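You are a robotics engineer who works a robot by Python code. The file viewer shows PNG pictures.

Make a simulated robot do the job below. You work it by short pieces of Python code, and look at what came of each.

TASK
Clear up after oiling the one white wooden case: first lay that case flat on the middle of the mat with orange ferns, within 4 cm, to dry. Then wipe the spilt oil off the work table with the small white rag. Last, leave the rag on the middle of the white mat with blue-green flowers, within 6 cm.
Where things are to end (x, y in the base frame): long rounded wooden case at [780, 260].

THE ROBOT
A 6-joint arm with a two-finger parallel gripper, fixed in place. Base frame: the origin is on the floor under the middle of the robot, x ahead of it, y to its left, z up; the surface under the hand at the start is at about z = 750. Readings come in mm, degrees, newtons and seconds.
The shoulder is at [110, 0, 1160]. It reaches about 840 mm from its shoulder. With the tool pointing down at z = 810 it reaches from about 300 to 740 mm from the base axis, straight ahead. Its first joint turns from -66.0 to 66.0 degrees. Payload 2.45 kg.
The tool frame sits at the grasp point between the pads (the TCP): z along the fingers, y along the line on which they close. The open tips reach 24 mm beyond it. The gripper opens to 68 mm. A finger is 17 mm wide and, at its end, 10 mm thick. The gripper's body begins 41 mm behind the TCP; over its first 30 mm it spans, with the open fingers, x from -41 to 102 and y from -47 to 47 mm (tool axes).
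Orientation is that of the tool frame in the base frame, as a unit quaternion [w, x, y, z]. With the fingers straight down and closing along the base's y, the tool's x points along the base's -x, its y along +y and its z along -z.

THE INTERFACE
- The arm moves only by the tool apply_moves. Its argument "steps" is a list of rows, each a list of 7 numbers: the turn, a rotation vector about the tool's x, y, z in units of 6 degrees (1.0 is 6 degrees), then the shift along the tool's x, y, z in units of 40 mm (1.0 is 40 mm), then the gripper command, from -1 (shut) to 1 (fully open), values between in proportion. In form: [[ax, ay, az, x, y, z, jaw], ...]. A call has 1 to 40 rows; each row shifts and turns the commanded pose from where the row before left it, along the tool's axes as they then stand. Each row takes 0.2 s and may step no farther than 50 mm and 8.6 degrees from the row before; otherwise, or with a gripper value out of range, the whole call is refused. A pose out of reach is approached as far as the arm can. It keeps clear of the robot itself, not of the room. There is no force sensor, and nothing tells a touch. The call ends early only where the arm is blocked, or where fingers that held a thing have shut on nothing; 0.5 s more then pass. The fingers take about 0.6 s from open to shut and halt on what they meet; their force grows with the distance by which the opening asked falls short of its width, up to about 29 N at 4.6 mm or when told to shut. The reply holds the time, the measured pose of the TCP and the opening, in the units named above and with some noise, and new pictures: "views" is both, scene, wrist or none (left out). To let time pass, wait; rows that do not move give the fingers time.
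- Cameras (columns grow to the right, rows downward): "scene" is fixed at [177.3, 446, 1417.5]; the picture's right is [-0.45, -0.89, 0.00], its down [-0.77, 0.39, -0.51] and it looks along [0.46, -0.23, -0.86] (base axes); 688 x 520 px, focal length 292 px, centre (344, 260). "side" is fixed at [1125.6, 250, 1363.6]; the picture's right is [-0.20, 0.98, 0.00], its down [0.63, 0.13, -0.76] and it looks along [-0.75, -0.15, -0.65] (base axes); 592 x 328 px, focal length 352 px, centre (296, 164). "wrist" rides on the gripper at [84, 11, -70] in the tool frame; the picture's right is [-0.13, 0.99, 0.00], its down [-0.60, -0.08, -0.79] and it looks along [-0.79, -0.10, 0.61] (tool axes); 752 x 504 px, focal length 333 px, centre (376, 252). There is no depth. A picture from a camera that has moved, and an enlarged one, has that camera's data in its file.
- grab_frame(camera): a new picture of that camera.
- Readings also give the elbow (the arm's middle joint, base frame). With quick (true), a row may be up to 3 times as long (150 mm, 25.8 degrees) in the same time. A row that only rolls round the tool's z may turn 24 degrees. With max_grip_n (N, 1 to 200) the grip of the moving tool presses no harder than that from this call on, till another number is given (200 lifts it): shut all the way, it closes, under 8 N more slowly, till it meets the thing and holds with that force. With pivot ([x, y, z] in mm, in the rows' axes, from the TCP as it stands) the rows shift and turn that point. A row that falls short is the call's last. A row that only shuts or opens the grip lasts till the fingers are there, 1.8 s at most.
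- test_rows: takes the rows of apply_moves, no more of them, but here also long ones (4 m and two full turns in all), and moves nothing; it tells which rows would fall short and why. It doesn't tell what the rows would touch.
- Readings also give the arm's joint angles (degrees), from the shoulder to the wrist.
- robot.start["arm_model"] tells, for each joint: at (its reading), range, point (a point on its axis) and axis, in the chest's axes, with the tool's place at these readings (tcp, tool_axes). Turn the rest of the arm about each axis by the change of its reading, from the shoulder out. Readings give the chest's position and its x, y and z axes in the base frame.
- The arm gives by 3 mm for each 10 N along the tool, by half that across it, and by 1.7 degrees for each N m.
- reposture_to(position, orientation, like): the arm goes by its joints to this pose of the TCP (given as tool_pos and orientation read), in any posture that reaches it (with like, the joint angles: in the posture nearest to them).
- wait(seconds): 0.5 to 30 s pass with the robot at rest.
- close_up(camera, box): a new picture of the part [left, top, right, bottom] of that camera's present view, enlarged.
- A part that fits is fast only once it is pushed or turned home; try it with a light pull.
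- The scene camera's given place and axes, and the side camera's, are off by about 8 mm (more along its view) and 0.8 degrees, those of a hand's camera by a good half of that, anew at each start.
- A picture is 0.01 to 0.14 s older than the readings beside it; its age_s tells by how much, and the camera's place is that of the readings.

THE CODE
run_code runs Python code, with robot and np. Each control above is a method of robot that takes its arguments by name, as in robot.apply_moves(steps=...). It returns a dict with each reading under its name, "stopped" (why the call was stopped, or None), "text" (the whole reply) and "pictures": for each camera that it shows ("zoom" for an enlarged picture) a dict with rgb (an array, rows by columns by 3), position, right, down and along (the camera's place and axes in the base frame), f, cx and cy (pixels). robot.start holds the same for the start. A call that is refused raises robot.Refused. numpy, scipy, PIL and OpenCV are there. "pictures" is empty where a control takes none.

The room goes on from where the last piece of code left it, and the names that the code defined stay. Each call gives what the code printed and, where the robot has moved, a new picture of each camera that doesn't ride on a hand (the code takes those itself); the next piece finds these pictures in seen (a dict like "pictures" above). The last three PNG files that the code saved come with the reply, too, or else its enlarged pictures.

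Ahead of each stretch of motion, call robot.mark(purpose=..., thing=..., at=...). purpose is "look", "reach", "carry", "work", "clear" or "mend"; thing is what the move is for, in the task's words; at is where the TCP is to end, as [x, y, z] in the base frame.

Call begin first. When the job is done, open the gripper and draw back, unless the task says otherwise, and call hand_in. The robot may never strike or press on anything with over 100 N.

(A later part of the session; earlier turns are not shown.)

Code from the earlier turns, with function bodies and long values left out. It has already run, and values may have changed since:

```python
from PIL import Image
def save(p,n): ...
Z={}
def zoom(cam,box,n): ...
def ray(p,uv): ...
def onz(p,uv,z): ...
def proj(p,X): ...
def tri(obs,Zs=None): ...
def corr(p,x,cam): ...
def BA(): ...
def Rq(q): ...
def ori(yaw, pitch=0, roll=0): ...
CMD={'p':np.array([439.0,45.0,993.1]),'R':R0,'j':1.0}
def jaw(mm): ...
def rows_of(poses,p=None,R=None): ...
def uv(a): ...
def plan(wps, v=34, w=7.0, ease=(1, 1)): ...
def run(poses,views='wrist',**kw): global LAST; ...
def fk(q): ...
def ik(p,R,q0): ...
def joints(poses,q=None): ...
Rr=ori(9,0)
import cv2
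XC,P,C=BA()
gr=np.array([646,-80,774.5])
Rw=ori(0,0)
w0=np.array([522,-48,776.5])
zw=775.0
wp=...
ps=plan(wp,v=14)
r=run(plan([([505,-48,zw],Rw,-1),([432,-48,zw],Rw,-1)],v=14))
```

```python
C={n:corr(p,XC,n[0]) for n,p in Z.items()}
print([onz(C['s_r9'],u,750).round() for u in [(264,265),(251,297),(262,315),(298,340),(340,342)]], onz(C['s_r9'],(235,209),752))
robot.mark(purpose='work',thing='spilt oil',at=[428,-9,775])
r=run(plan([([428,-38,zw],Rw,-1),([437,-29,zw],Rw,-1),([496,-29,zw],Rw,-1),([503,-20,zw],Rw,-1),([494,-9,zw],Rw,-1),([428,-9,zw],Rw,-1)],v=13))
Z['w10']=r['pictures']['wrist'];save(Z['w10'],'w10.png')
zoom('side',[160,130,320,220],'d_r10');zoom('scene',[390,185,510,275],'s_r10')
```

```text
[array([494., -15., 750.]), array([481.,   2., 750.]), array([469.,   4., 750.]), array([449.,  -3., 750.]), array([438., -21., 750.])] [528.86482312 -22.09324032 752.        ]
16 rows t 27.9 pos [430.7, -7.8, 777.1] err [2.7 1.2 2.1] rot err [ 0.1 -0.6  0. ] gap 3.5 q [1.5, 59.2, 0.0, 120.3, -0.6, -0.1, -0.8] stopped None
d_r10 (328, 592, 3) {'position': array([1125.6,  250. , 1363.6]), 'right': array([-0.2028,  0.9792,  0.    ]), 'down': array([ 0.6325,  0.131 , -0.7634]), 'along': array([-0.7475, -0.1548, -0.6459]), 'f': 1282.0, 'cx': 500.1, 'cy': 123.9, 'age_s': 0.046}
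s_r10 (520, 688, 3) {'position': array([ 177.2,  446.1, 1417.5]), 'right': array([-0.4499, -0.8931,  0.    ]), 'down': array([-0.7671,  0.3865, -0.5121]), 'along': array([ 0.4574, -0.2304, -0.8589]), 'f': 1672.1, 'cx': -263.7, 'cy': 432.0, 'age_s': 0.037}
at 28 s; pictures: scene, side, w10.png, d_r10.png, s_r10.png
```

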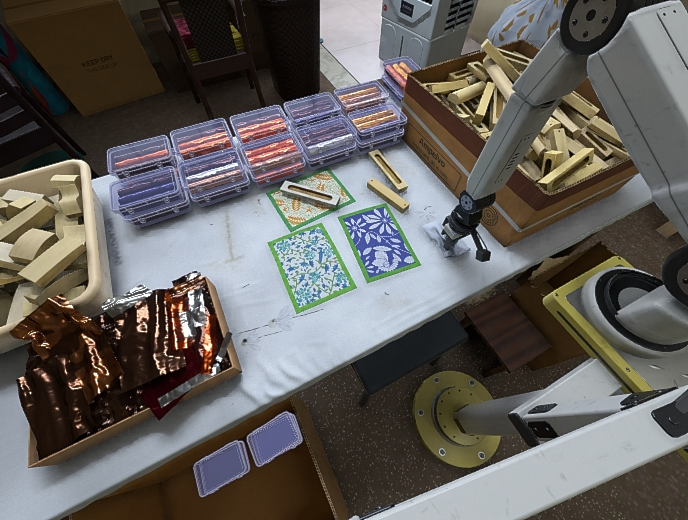

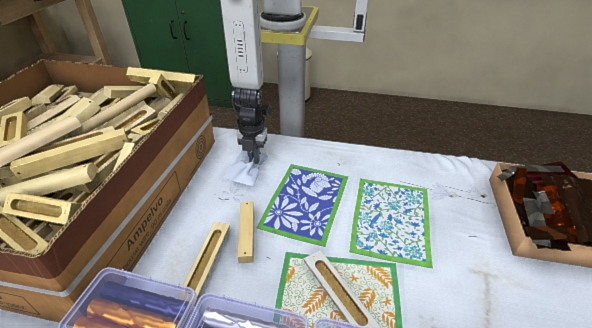

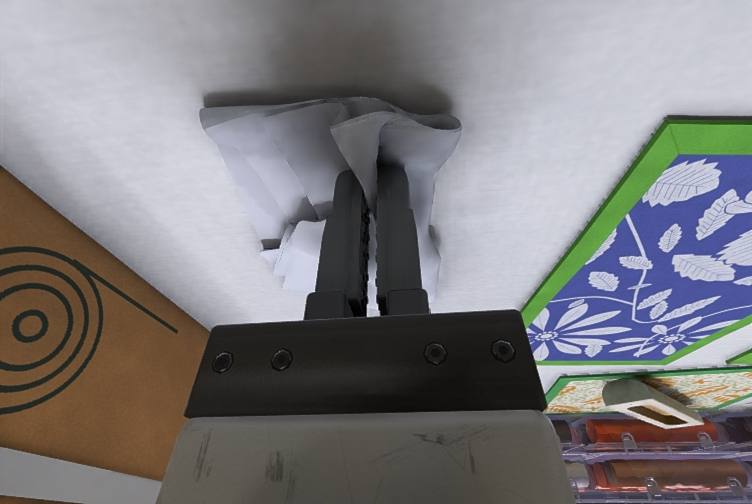

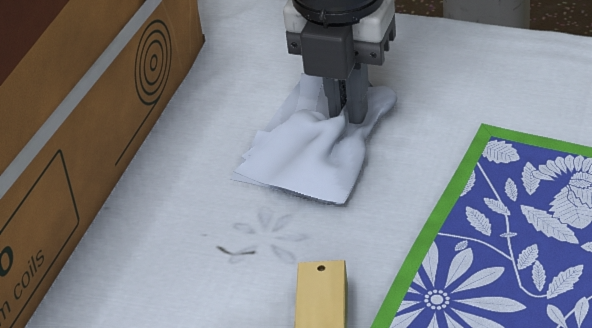

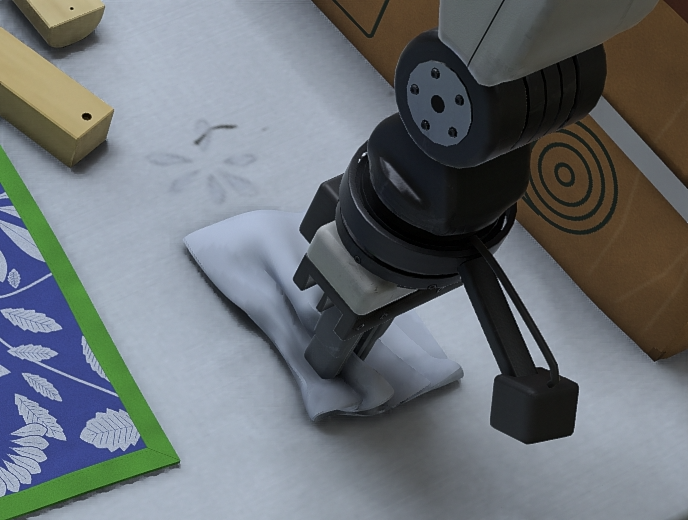

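```python
robot.mark(purpose='work',thing='spilt oil',at=[466,54,775])
r=run(plan([([455,2,zw],Rw,-1),([465,22,zw],Rw,-1),([466,54,zw+1.5],Rw,-1)],v=13))
Z['w11']=r['pictures']['wrist'];save(Z['w11'],'w11.png')
zoom('side',[195,140,305,202],'d_r11');zoom('scene',[400,200,490,268],'s_r11')
```

```text
9 rows t 30.1 pos [464.5, 54.0, 778.0] err [-1.5  0.   1.5] rot err [-0.1  0.  -0.1] gap 3.5 q [-8.6, 60.3, 0.0, 112.8, -1.0, 6.8, 9.7] stopped None
d_r11 (328, 592, 3) {'position': array([1125.6,  250. , 1363.6]), 'right': array([-0.2028,  0.9792,  0.    ]), 'down': array([ 0.6325,  0.131 , -0.7634]), 'along': array([-0.7475, -0.1548, -0.6459]), 'f': 1861.0, 'cx': 539.4, 'cy': 127.0, 'age_s': 0.069}
s_r11 (520, 688, 3) {'position': array([ 177.2,  446. , 1417.5]), 'right': array([-4.500e-01, -8.931e-01, -1.000e-04]), 'down': array([-0.767 ,  0.3865, -0.5121]), 'along': array([ 0.4574, -0.2304, -0.8589]), 'f': 2229.4, 'cx': -428.1, 'cy': 458.8, 'age_s': 0.026}
at 30 s; pictures: scene, side, w11.png, d_r11.png, s_r11.png
```

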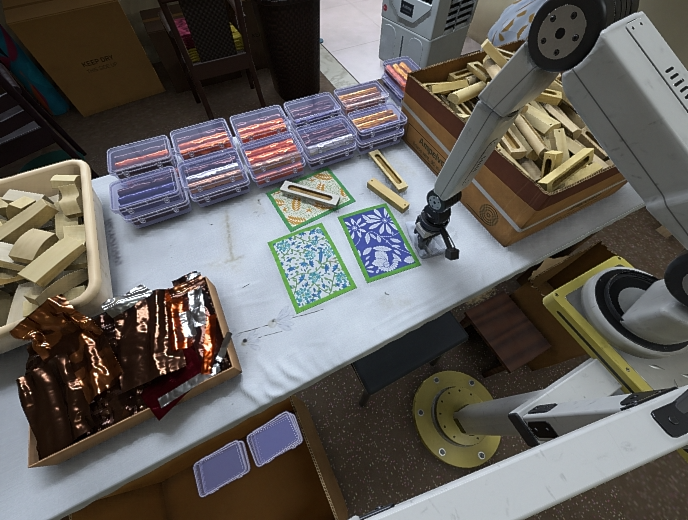

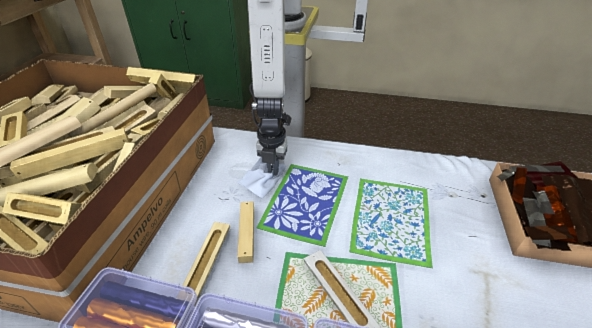

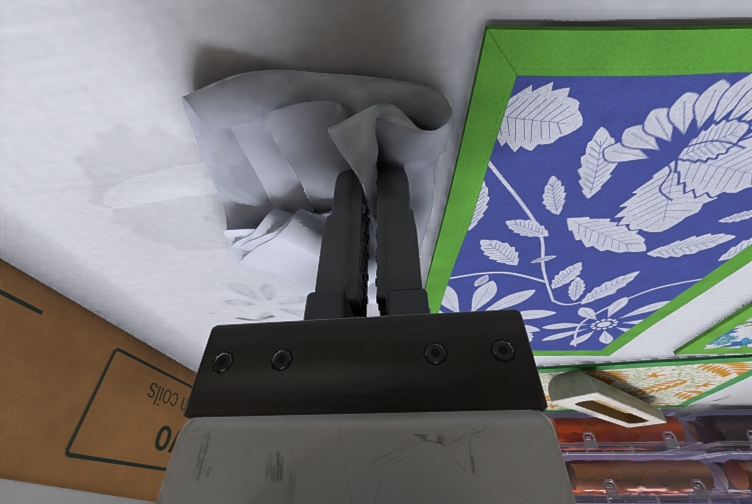

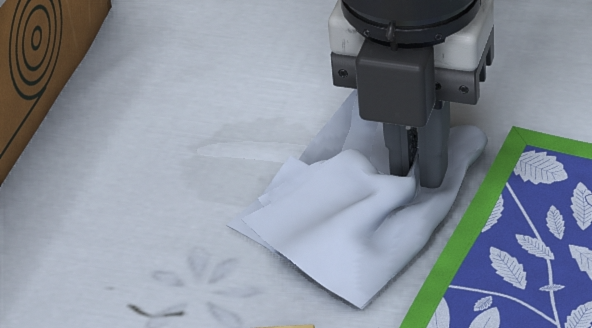

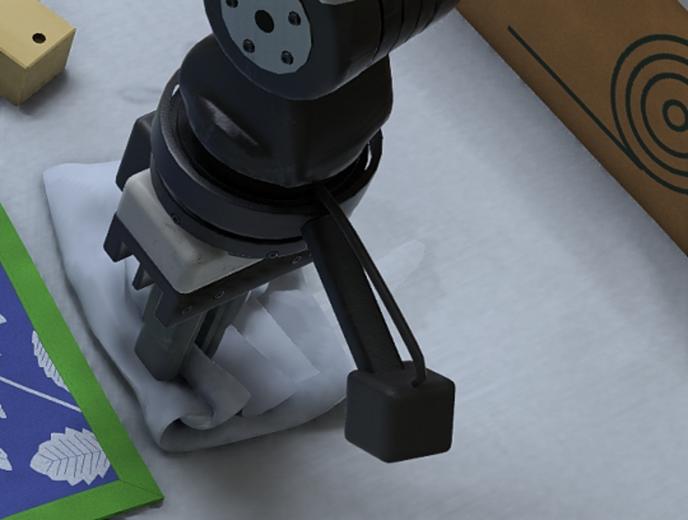

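```python
p=zoom('wrist',[20,90,290,290],'w_m')
def enh(p,n,k=4,box=None):
    a=np.asarray(p['rgb']).astype(float);b=cv2.GaussianBlur(a,(0,0),1.0)
    m=np.median((b if box is None else b[box[1]:box[3],box[0]:box[2]]).reshape(-1,3),0)
    Image.fromarray(np.clip((b-m)*k+150,0,255).astype(np.uint8)).save(n)
enh(p,'w_m_e.png',4,[50,50,450,400])
p=zoom('side',[212,152,282,191],'d_m');enh(p,'d_m_e.png',5,[50,50,250,300])
```

```text
w_m (504, 752, 3) {'position': array([382.3,  63.1, 846.7]), 'right': array([ 0.1296,  0.9916, -0.0015]), 'down': array([ 0.6027, -0.0775,  0.7941]), 'along': array([ 0.7874, -0.1039, -0.6077]), 'f': 839.8, 'cx': 932.9, 'cy': 408.2, 'age_s': 0.031}
d_m (328, 592, 3) {'position': array([1125.6,  250. , 1363.6]), 'right': array([-0.2028,  0.9792,  0.    ]), 'down': array([ 0.6325,  0.131 , -0.7634]), 'along': array([-0.7475, -0.1548, -0.6459]), 'f': 2958.5, 'cx': 708.1, 'cy': 100.9, 'age_s': 0.069}
at 30 s; pictures: w_m_e.png, d_m.png, d_m_e.png
```

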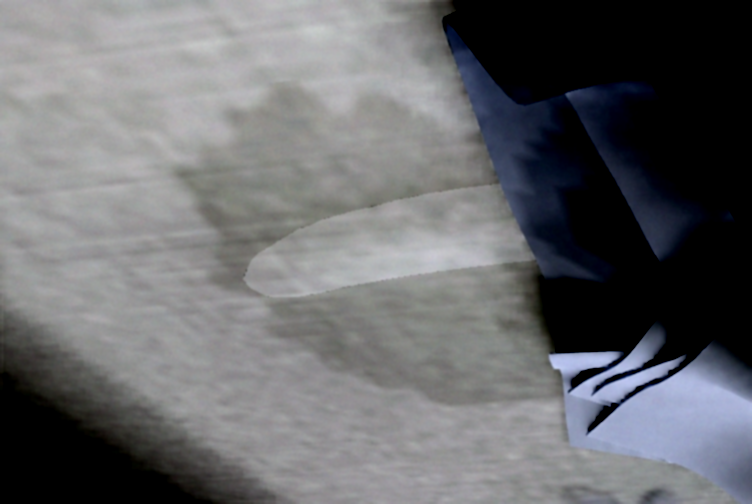

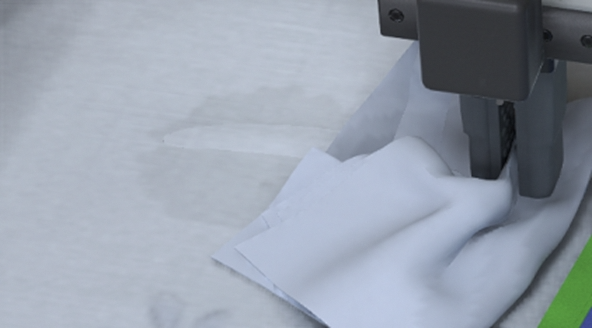

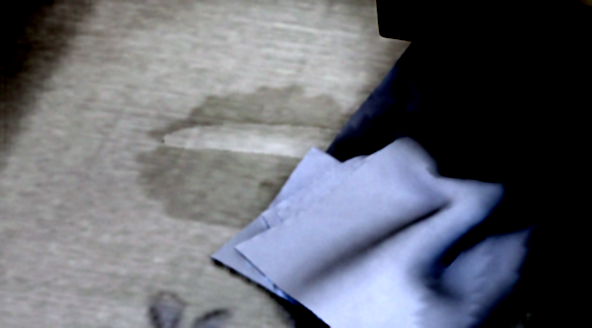

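```python
C={n:corr(p,XC,n[0]) for n,p in Z.items()}
print([onz(C['w_m'],u,750).round() for u in [(180,170),(285,82),(380,92),(270,320),(450,403),(540,395)]])
robot.mark(purpose='work',thing='spilt oil',at=[468,56,776])
z2=774.3
r=run(plan([([454,15,z2],Rw,-1),([453,-52,z2],Rw,-1),([467,-66,z2],Rw,-1),([483,-52,z2],Rw,-1),([481,5,z2],Rw,-1),([468,56,zw+1.5],Rw,-1)],v=12))
Z['w12']=r['pictures']['wrist'];save(Z['w12'],'w12.png')
p=zoom('wrist',[20,90,290,290],'w_m2')
p2=zoom('side',[212,152,282,191],'d_m2');save(Z['w12'],'w12.png');enh(p,'w_m2_e.png',4,[50,50,450,400]);enh(p2,'d_m2_e.png',5,[50,50,250,300])
```

```text
[array([441., -52., 750.]), array([431., -27., 750.]), array([434., -16., 750.]), array([471., -63., 750.]), array([497., -45., 750.]), array([497., -26., 750.])]
24 rows t 35.2 pos [468.6, 55.6, 778.1] err [ 0.6 -0.4  1.6] rot err [-0.1 -0.1 -0.1] gap 3.5 q [-8.8, 60.4, 0.0, 112.1, -0.9, 7.3, 9.8] stopped None
w_m2 (504, 752, 3) {'position': array([386. ,  64.9, 849. ]), 'right': array([1.299e-01, 9.915e-01, 4.000e-04]), 'down': array([ 0.601 , -0.0791,  0.7952]), 'along': array([ 0.7885, -0.103 , -0.6062]), 'f': 839.8, 'cx': 932.9, 'cy': 408.2, 'age_s': 0.04}
d_m2 (328, 592, 3) {'position': array([1125.6,  250. , 1363.6]), 'right': array([-0.2028,  0.9792,  0.    ]), 'down': array([ 0.6325,  0.131 , -0.7634]), 'along': array([-0.7475, -0.1548, -0.6459]), 'f': 2958.5, 'cx': 708.1, 'cy': 100.9, 'age_s': 0.078}
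at 35 s; pictures: scene, side, w12.png, w_m2_e.png, d_m2_e.png
```

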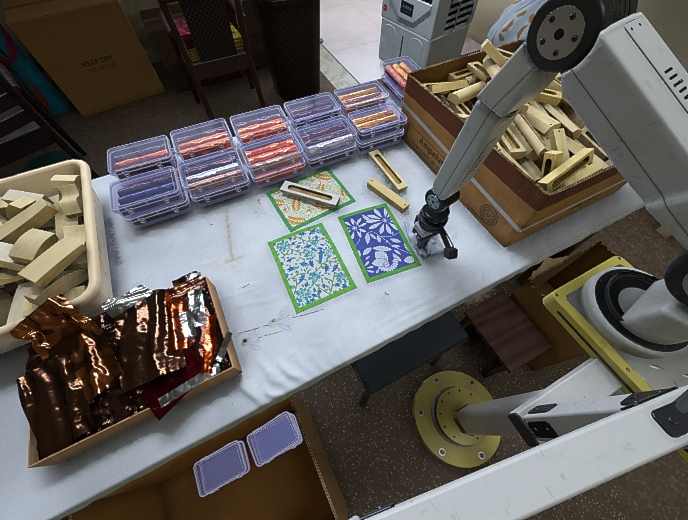

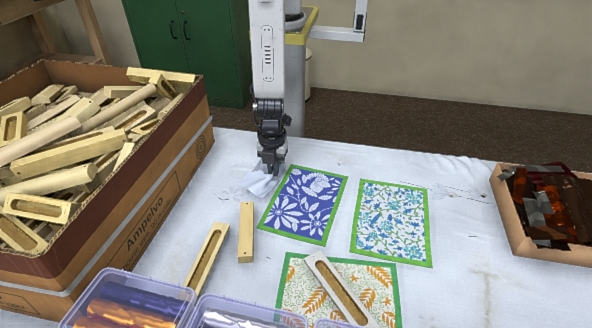

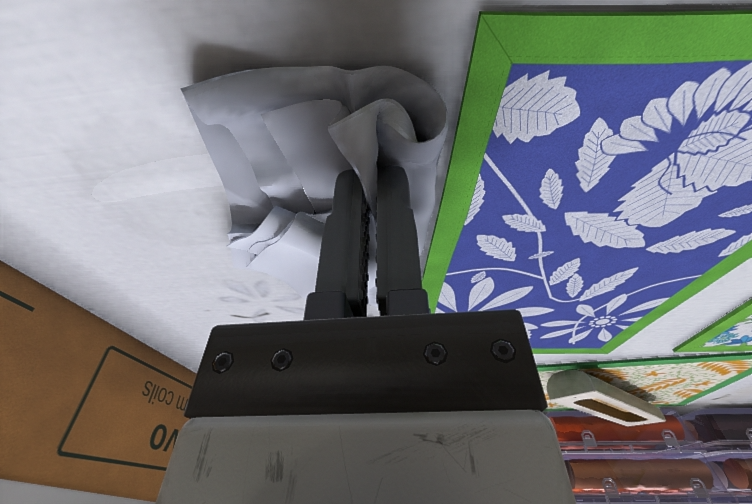

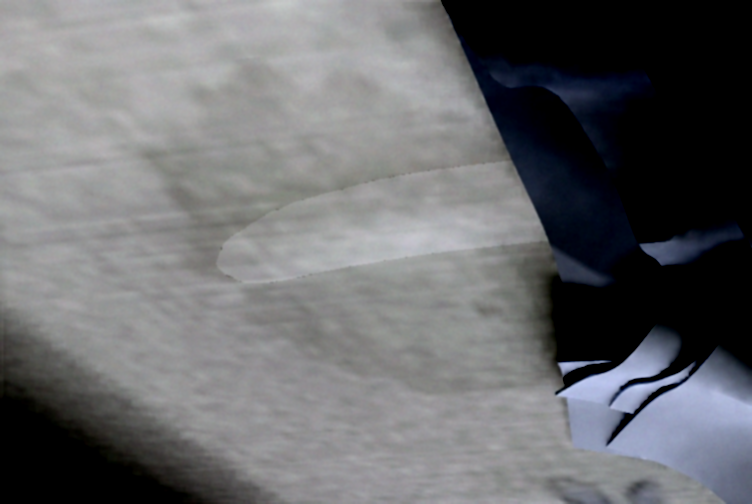

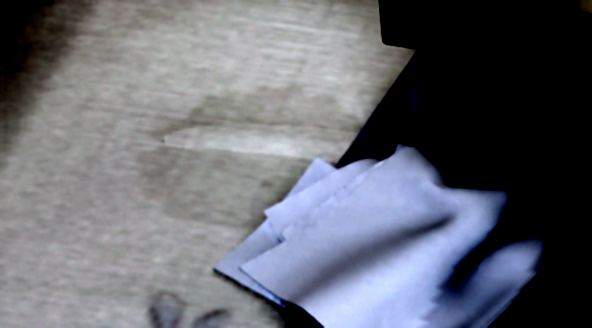

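```python
r=robot.wait(seconds=4);print(r['time'])
p=zoom('wrist',[20,90,290,290],'w_m3')
p2=zoom('side',[212,152,282,191],'d_m3');enh(p,'w_m3_e.png',4,[50,50,450,400]);enh(p2,'d_m3_e.png',5,[50,50,250,300])
for n in['d_m','d_m2','d_m3']:
    a=np.asarray(Z[n]['rgb']).astype(float);print(n,(a[160:200,165:230].mean()/a[160:200,60:125].mean()).round(4))
```

```text
39.2
w_m3 (504, 752, 3) {'position': array([386.,  65., 849.]), 'right': array([1.299e-01, 9.915e-01, 6.000e-04]), 'down': array([ 0.6011, -0.0793,  0.7952]), 'along': array([ 0.7885, -0.1029, -0.6063]), 'f': 839.8, 'cx': 932.9, 'cy': 408.2, 'age_s': 0.02}
d_m3 (328, 592, 3) {'position': array([1125.6,  250. , 1363.6]), 'right': array([-0.2028,  0.9792,  0.    ]), 'down': array([ 0.6325,  0.131 , -0.7634]), 'along': array([-0.7475, -0.1548, -0.6459]), 'f': 2958.5, 'cx': 708.1, 'cy': 100.9, 'age_s': 0.058}
d_m 0.9791
d_m2 0.9951
d_m3 1.0045
at 39 s; pictures: scene, side, d_m3.png, w_m3_e.png, d_m3_e.png
```

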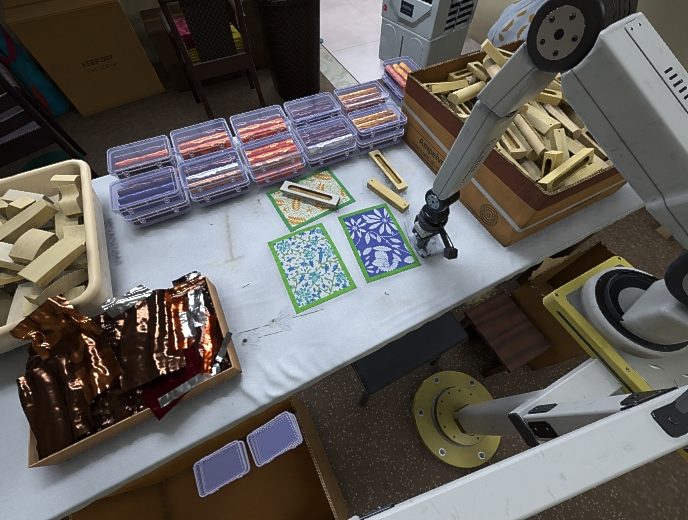

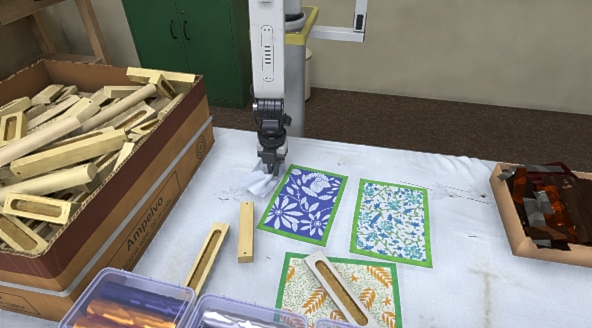

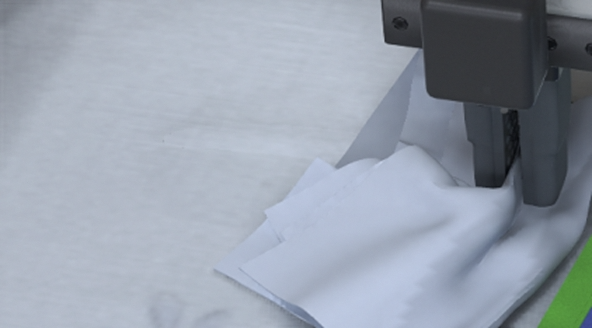

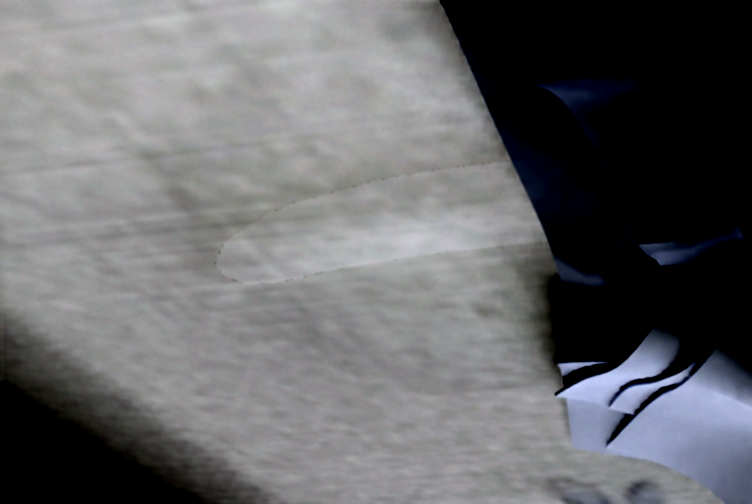

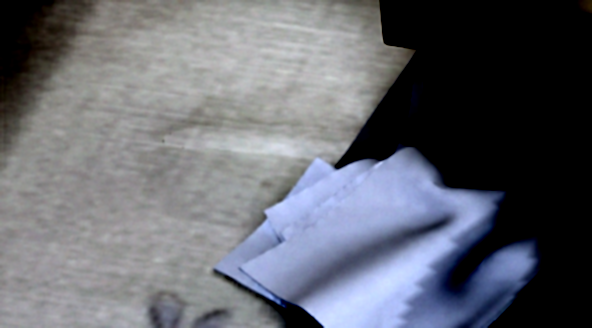

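```python
FM=np.mean([P[k] for k in['fA','fB','fC','fD']],0);print(FM)
robot.mark(purpose='carry',thing='small white rag',at=[540,360,785])
r=run(plan([([476,54,850],Rw,-1),([488,85,925],Rw,-1)],v=26))
Z['w13']=r['pictures']['wrist'];save(Z['w13'],'w13.png')
zoom('side',[170,85,390,215],'d_r13');zoom('scene',[350,160,510,280],'s_r13')
```

```text
[556.9546365  354.97233968 751.40563729]
8 rows t 41.2 pos [491.1, 84.8, 926.4] err [ 3.1 -0.2  1.4] rot err [0. 0. 0.] gap 3.5 q [-12.6, 36.4, 0.0, 117.5, -0.1, 26.1, 12.7] stopped None
d_r13 (328, 592, 3) {'position': array([1125.6,  250. , 1363.6]), 'right': array([-0.2028,  0.9792,  0.    ]), 'down': array([ 0.6325,  0.131 , -0.7634]), 'along': array([-0.7475, -0.1548, -0.6459]), 'f': 887.6, 'cx': 336.4, 'cy': 199.3, 'age_s': 0.047}
s_r13 (520, 688, 3) {'position': array([ 177.2,  446.1, 1417.5]), 'right': array([-0.4499, -0.8931,  0.    ]), 'down': array([-0.7671,  0.3865, -0.5121]), 'along': array([ 0.4573, -0.2304, -0.8589]), 'f': 1254.1, 'cx': -25.8, 'cy': 432.0, 'age_s': 0.038}
at 41 s; pictures: scene, side, w13.png, d_r13.png, s_r13.png
```

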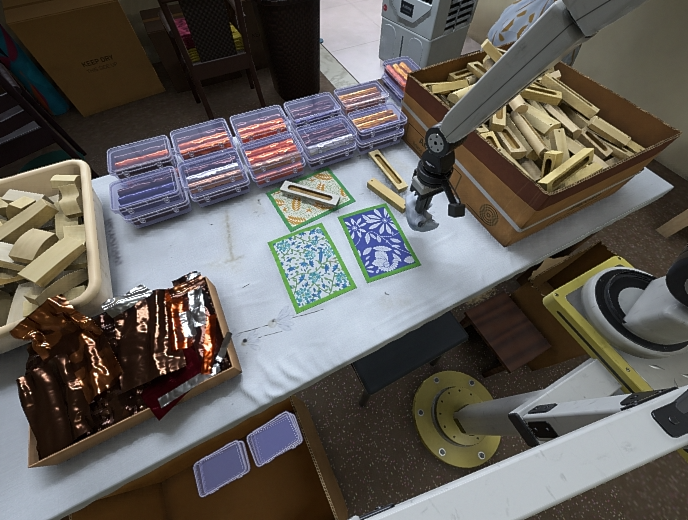

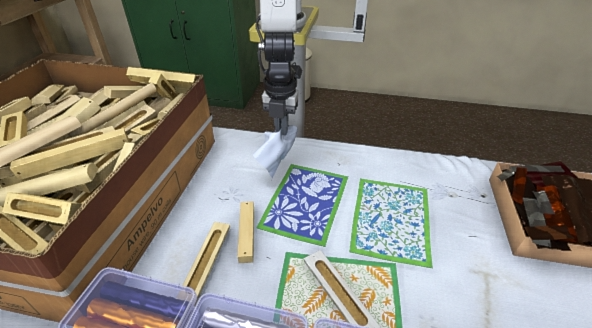

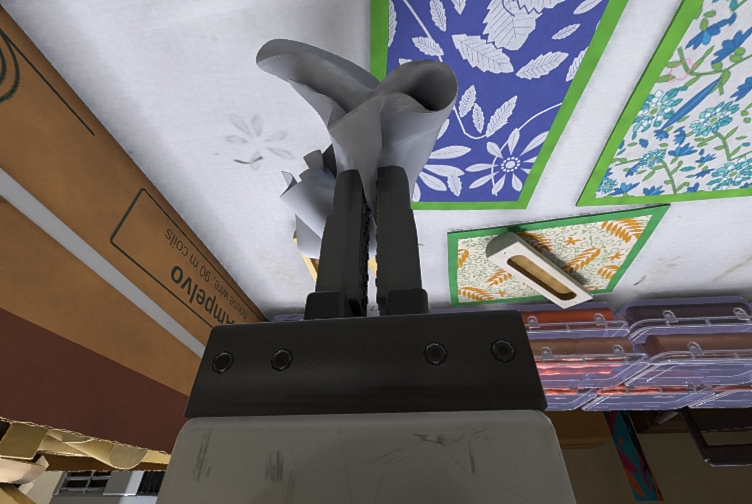

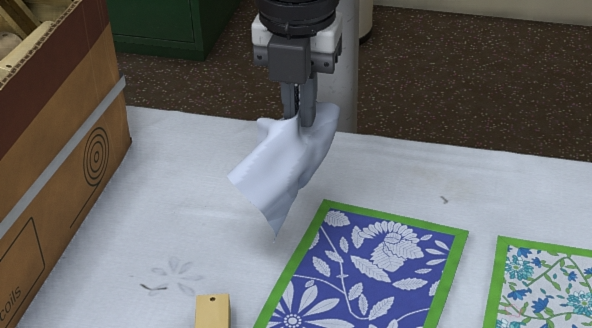

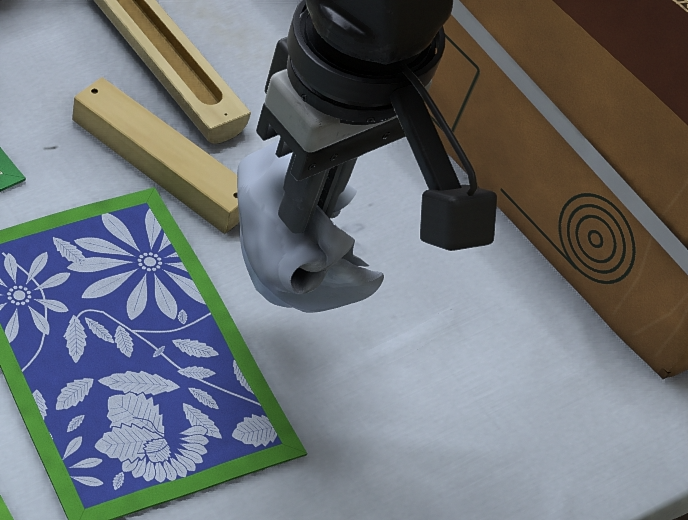

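```python
zoom('scene',[100,180,330,400],'s_left');zoom('side',[380,150,592,328],'d_left');p=zoom('scene',[400,205,490,275],'s_spot')
C={n:corr(p,XC,n[0]) for n,p in Z.items()}
print(tri([('d_r13',(228,177)),('w13',(280,197))],C))
```

```text
s_left (520, 688, 3) {'position': array([ 177.2,  446.1, 1417.5]), 'right': array([-0.4499, -0.8931,  0.    ]), 'down': array([-0.7671,  0.3865, -0.5121]), 'along': array([ 0.4573, -0.2304, -0.8589]), 'f': 689.3, 'cx': 648.9, 'cy': 189.1, 'age_s': 0.038}
d_left (328, 592, 3) {'position': array([1125.6,  250. , 1363.6]), 'right': array([-0.2028,  0.9792,  0.    ]), 'down': array([ 0.6325,  0.131 , -0.7634]), 'along': array([-0.7475, -0.1548, -0.6459]), 'f': 648.2, 'cx': 46.6, 'cy': 25.8, 'age_s': 0.047}
s_spot (520, 688, 3) {'position': array([ 177.2,  446.1, 1417.5]), 'right': array([-0.4499, -0.8931,  0.    ]), 'down': array([-0.7671,  0.3865, -0.5121]), 'along': array([ 0.4573, -0.2304, -0.8589]), 'f': 2166.5, 'cx': -406.3, 'cy': 408.6, 'age_s': 0.038}
(array([527.91000285,  24.16218687, 857.19648799]), [0.1, 0.1])
at 41 s; pictures: s_left.png, d_left.png, s_spot.png
```

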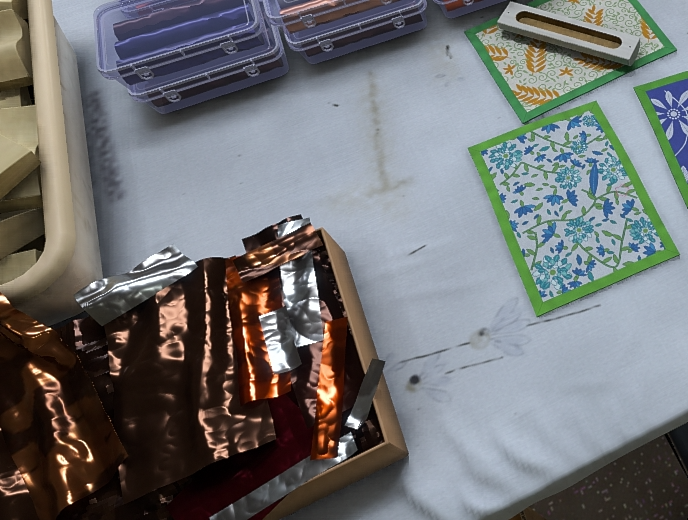

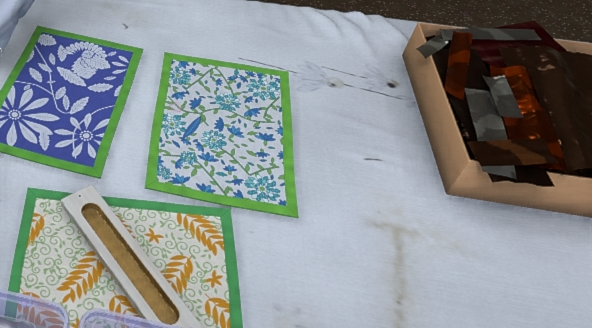

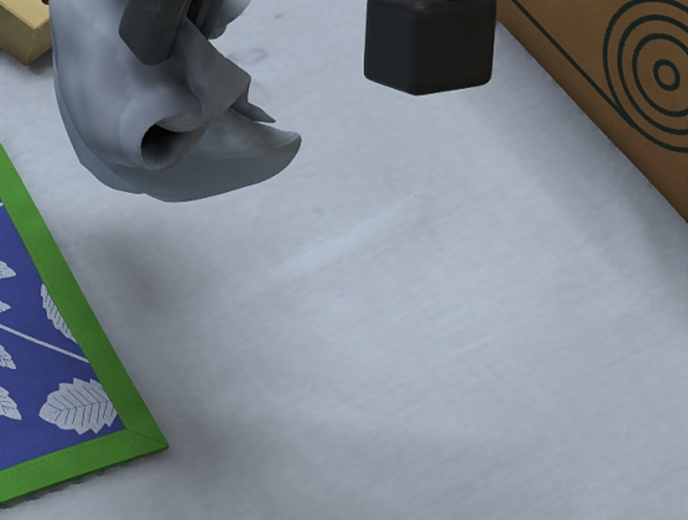

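```python
dp=np.array([531,374,787.])
robot.mark(purpose='carry',thing='small white rag',at=dp.tolist())
ps=plan([([535,250,920],Rw,-1),([572,362,872],Rw,-1),([556,372,818],Rw,-1),(dp,Rw,-1)],v=26)
print(robot.test_rows(steps=rows_of(ps))['text'])
r=run(ps)
Z['w14']=r['pictures']['wrist'];save(Z['w14'],'w14.png')
zoom('side',[300,165,490,275],'d_r14');zoom('scene',[240,210,385,320],'s_r14')
```

```text
every row is in reach
18 rows t 45.4 pos [530.2, 373.5, 786.6] err [-0.8 -0.5 -0.4] rot err [ 0.  -0.1  0. ] gap 3.5 q [-41.6, 77.0, 0.0, 61.9, -0.2, 41.0, 41.8] stopped None
d_r14 (328, 592, 3) {'position': array([1125.6,  250. , 1363.6]), 'right': array([-0.2028,  0.9792,  0.    ]), 'down': array([ 0.6325,  0.131 , -0.7634]), 'along': array([-0.7475, -0.1548, -0.6459]), 'f': 1048.9, 'cx': 0.8, 'cy': -3.0, 'age_s': 0.061}
s_r14 (520, 688, 3) {'position': array([ 177.2,  446.1, 1417.5]), 'right': array([-0.4499, -0.8931,  0.    ]), 'down': array([-0.7671,  0.3865, -0.5121]), 'along': array([ 0.4573, -0.2304, -0.8589]), 'f': 1378.7, 'cx': 492.9, 'cy': 236.4, 'age_s': 0.018}
at 46 s; pictures: scene, side, w14.png, d_r14.png, s_r14.png
```

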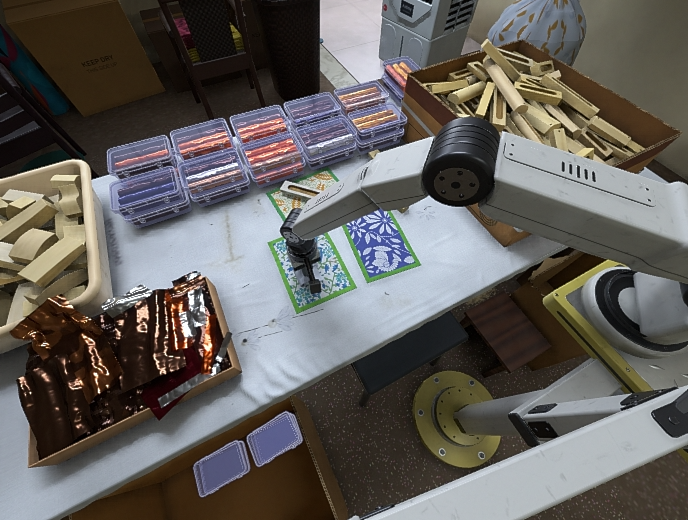

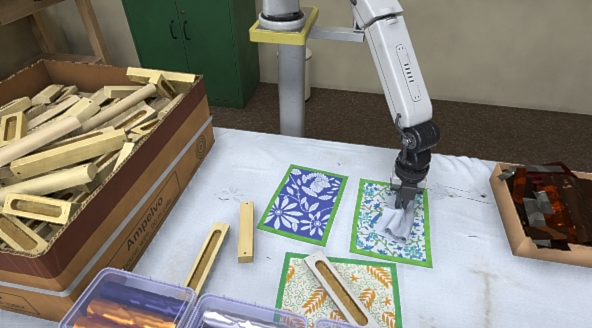

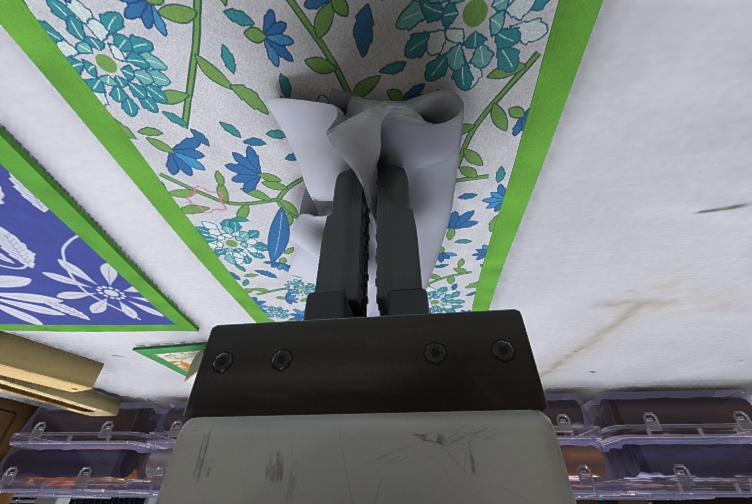

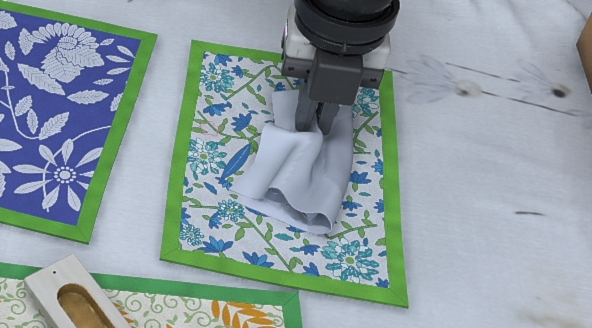

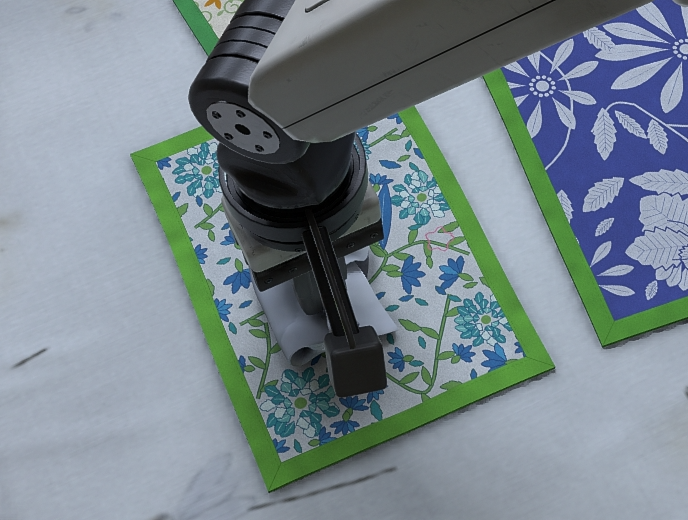

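```python
C={n:corr(p,XC,n[0]) for n,p in Z.items()}
cs=np.array([onz(C['d_r14'],u,757) for u in [(273,92),(233,190),(331,233),(352,100)]]);print(cs.round(),cs.mean(0),FM)
assert np.linalg.norm((cs.mean(0)-FM)[:2])<25
end=np.array([480,320,930.])
robot.mark(purpose='clear',thing='small white rag',at=end.tolist())
CMD['j']=jaw(44)
ps=[(dp,Rw,jaw(44))]+plan([(dp+[-2,-1,55],Rw,jaw(46)),(end,Rw,1)],v=26)
r=run(ps)
Z['w15']=r['pictures']['wrist'];save(Z['w15'],'w15.png')
zoom('side',[150,150,470,328],'d_end');zoom('scene',[240,140,480,330],'s_end')
```

```text
[[494. 344. 757.]
 [604. 316. 757.]
 [629. 385. 757.]
 [490. 406. 757.]] [554.36854866 362.86949575 757.        ] [556.9546365  354.97233968 751.40563729]
10 rows t 48.3 pos [478.9, 320.6, 931.1] err [-1.1  0.6  1.1] rot err [ 0.1 -0.5  0. ] gap 67.5 q [-41.0, 46.6, 0.0, 94.5, -0.3, 38.6, 41.2] stopped None
d_end (328, 592, 3) {'position': array([1125.6,  250. , 1363.6]), 'right': array([-0.2028,  0.9792,  0.    ]), 'down': array([ 0.6325,  0.131 , -0.7634]), 'along': array([-0.7475, -0.1548, -0.6459]), 'f': 648.2, 'cx': 270.2, 'cy': 25.8, 'age_s': 0.047}
s_end (520, 688, 3) {'position': array([ 177.3,  446.1, 1417.5]), 'right': array([-0.4499, -0.8931,  0.    ]), 'down': array([-0.7671,  0.3865, -0.5121]), 'along': array([ 0.4573, -0.2304, -0.8589]), 'f': 798.2, 'cx': 300.2, 'cy': 328.4, 'age_s': 0.038}
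at 48 s; pictures: scene, side, w15.png, d_end.png, s_end.png
```

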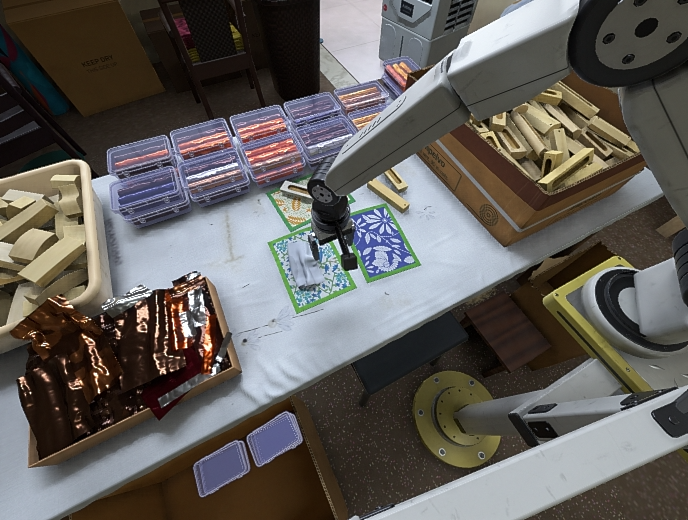

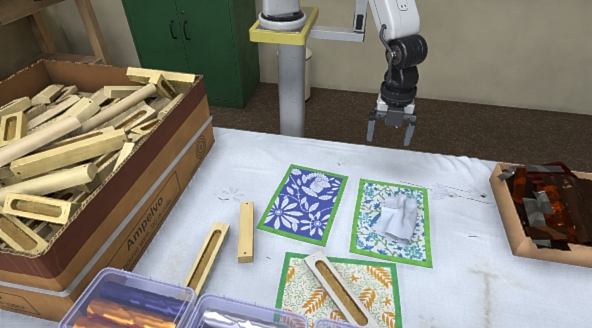

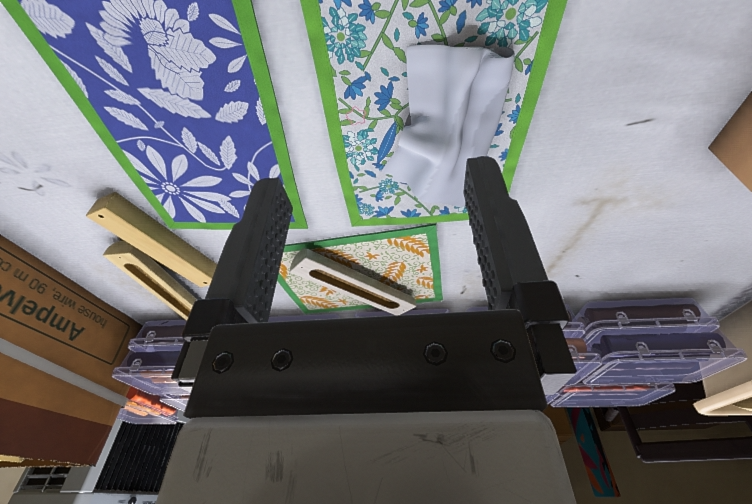

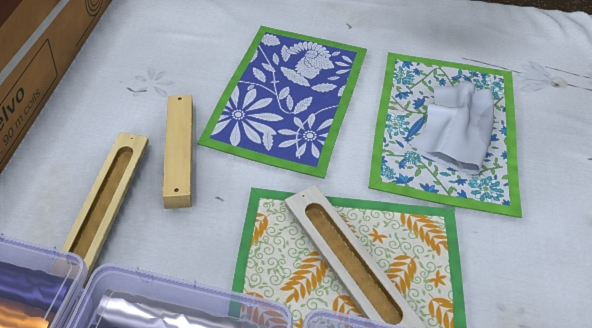

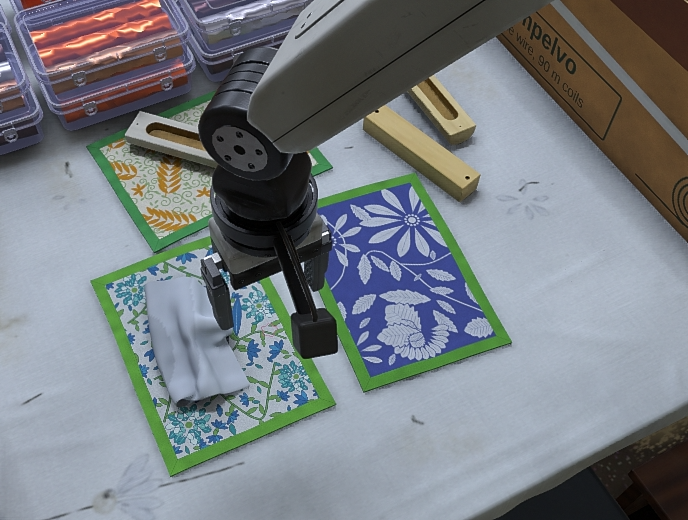

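```python
p=zoom('scene',[400,195,500,275],'s_fin');enh(p,'s_fin_e.png',4,[200,150,500,400])
C={n:corr(p,XC,n[0]) for n,p in Z.items()}
cs=np.array([onz(C['d_end'],u,757) for u in [(434,88),(410,144),(478,175),(493,92)]]);print('rag',cs.mean(0),np.linalg.norm((cs.mean(0)-FM)[:2]))
print('case ends',onz(C['d_end'],(303,195),773.5),onz(C['s_end'],(137,124),773.5))
print('others',onz(C['d_end'],(179.5,98),774)-P['k1'],onz(C['d_end'],(132,138),770.7)-P['k3'])
```

```text
s_fin (520, 688, 3) {'position': array([ 177.3,  446.1, 1417.5]), 'right': array([-0.4499, -0.8931,  0.    ]), 'down': array([-0.7671,  0.3865, -0.5121]), 'along': array([ 0.4573, -0.2304, -0.8589]), 'f': 1895.7, 'cx': -345.0, 'cy': 422.5, 'age_s': 0.038}
rag [557.91169819 363.1499714  757.        ] 8.233445671678608
case ends [712.18915725 199.2612573  773.5       ] [839.96763896 316.49108505 773.5       ]
others [-0.36293325 -0.55157697  0.11848684] [-0.27434027  0.19791935 -0.03229282]
at 48 s; pictures: s_fin.png, s_fin_e.png
```

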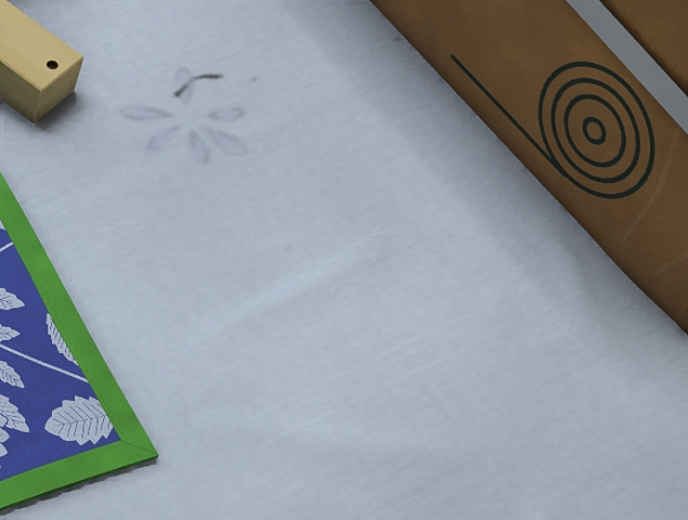

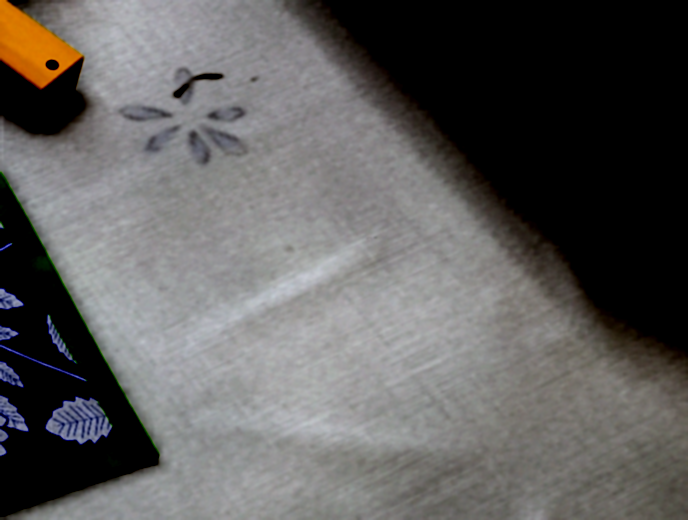

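Request:
hand_in()

```text
Handed in.
```

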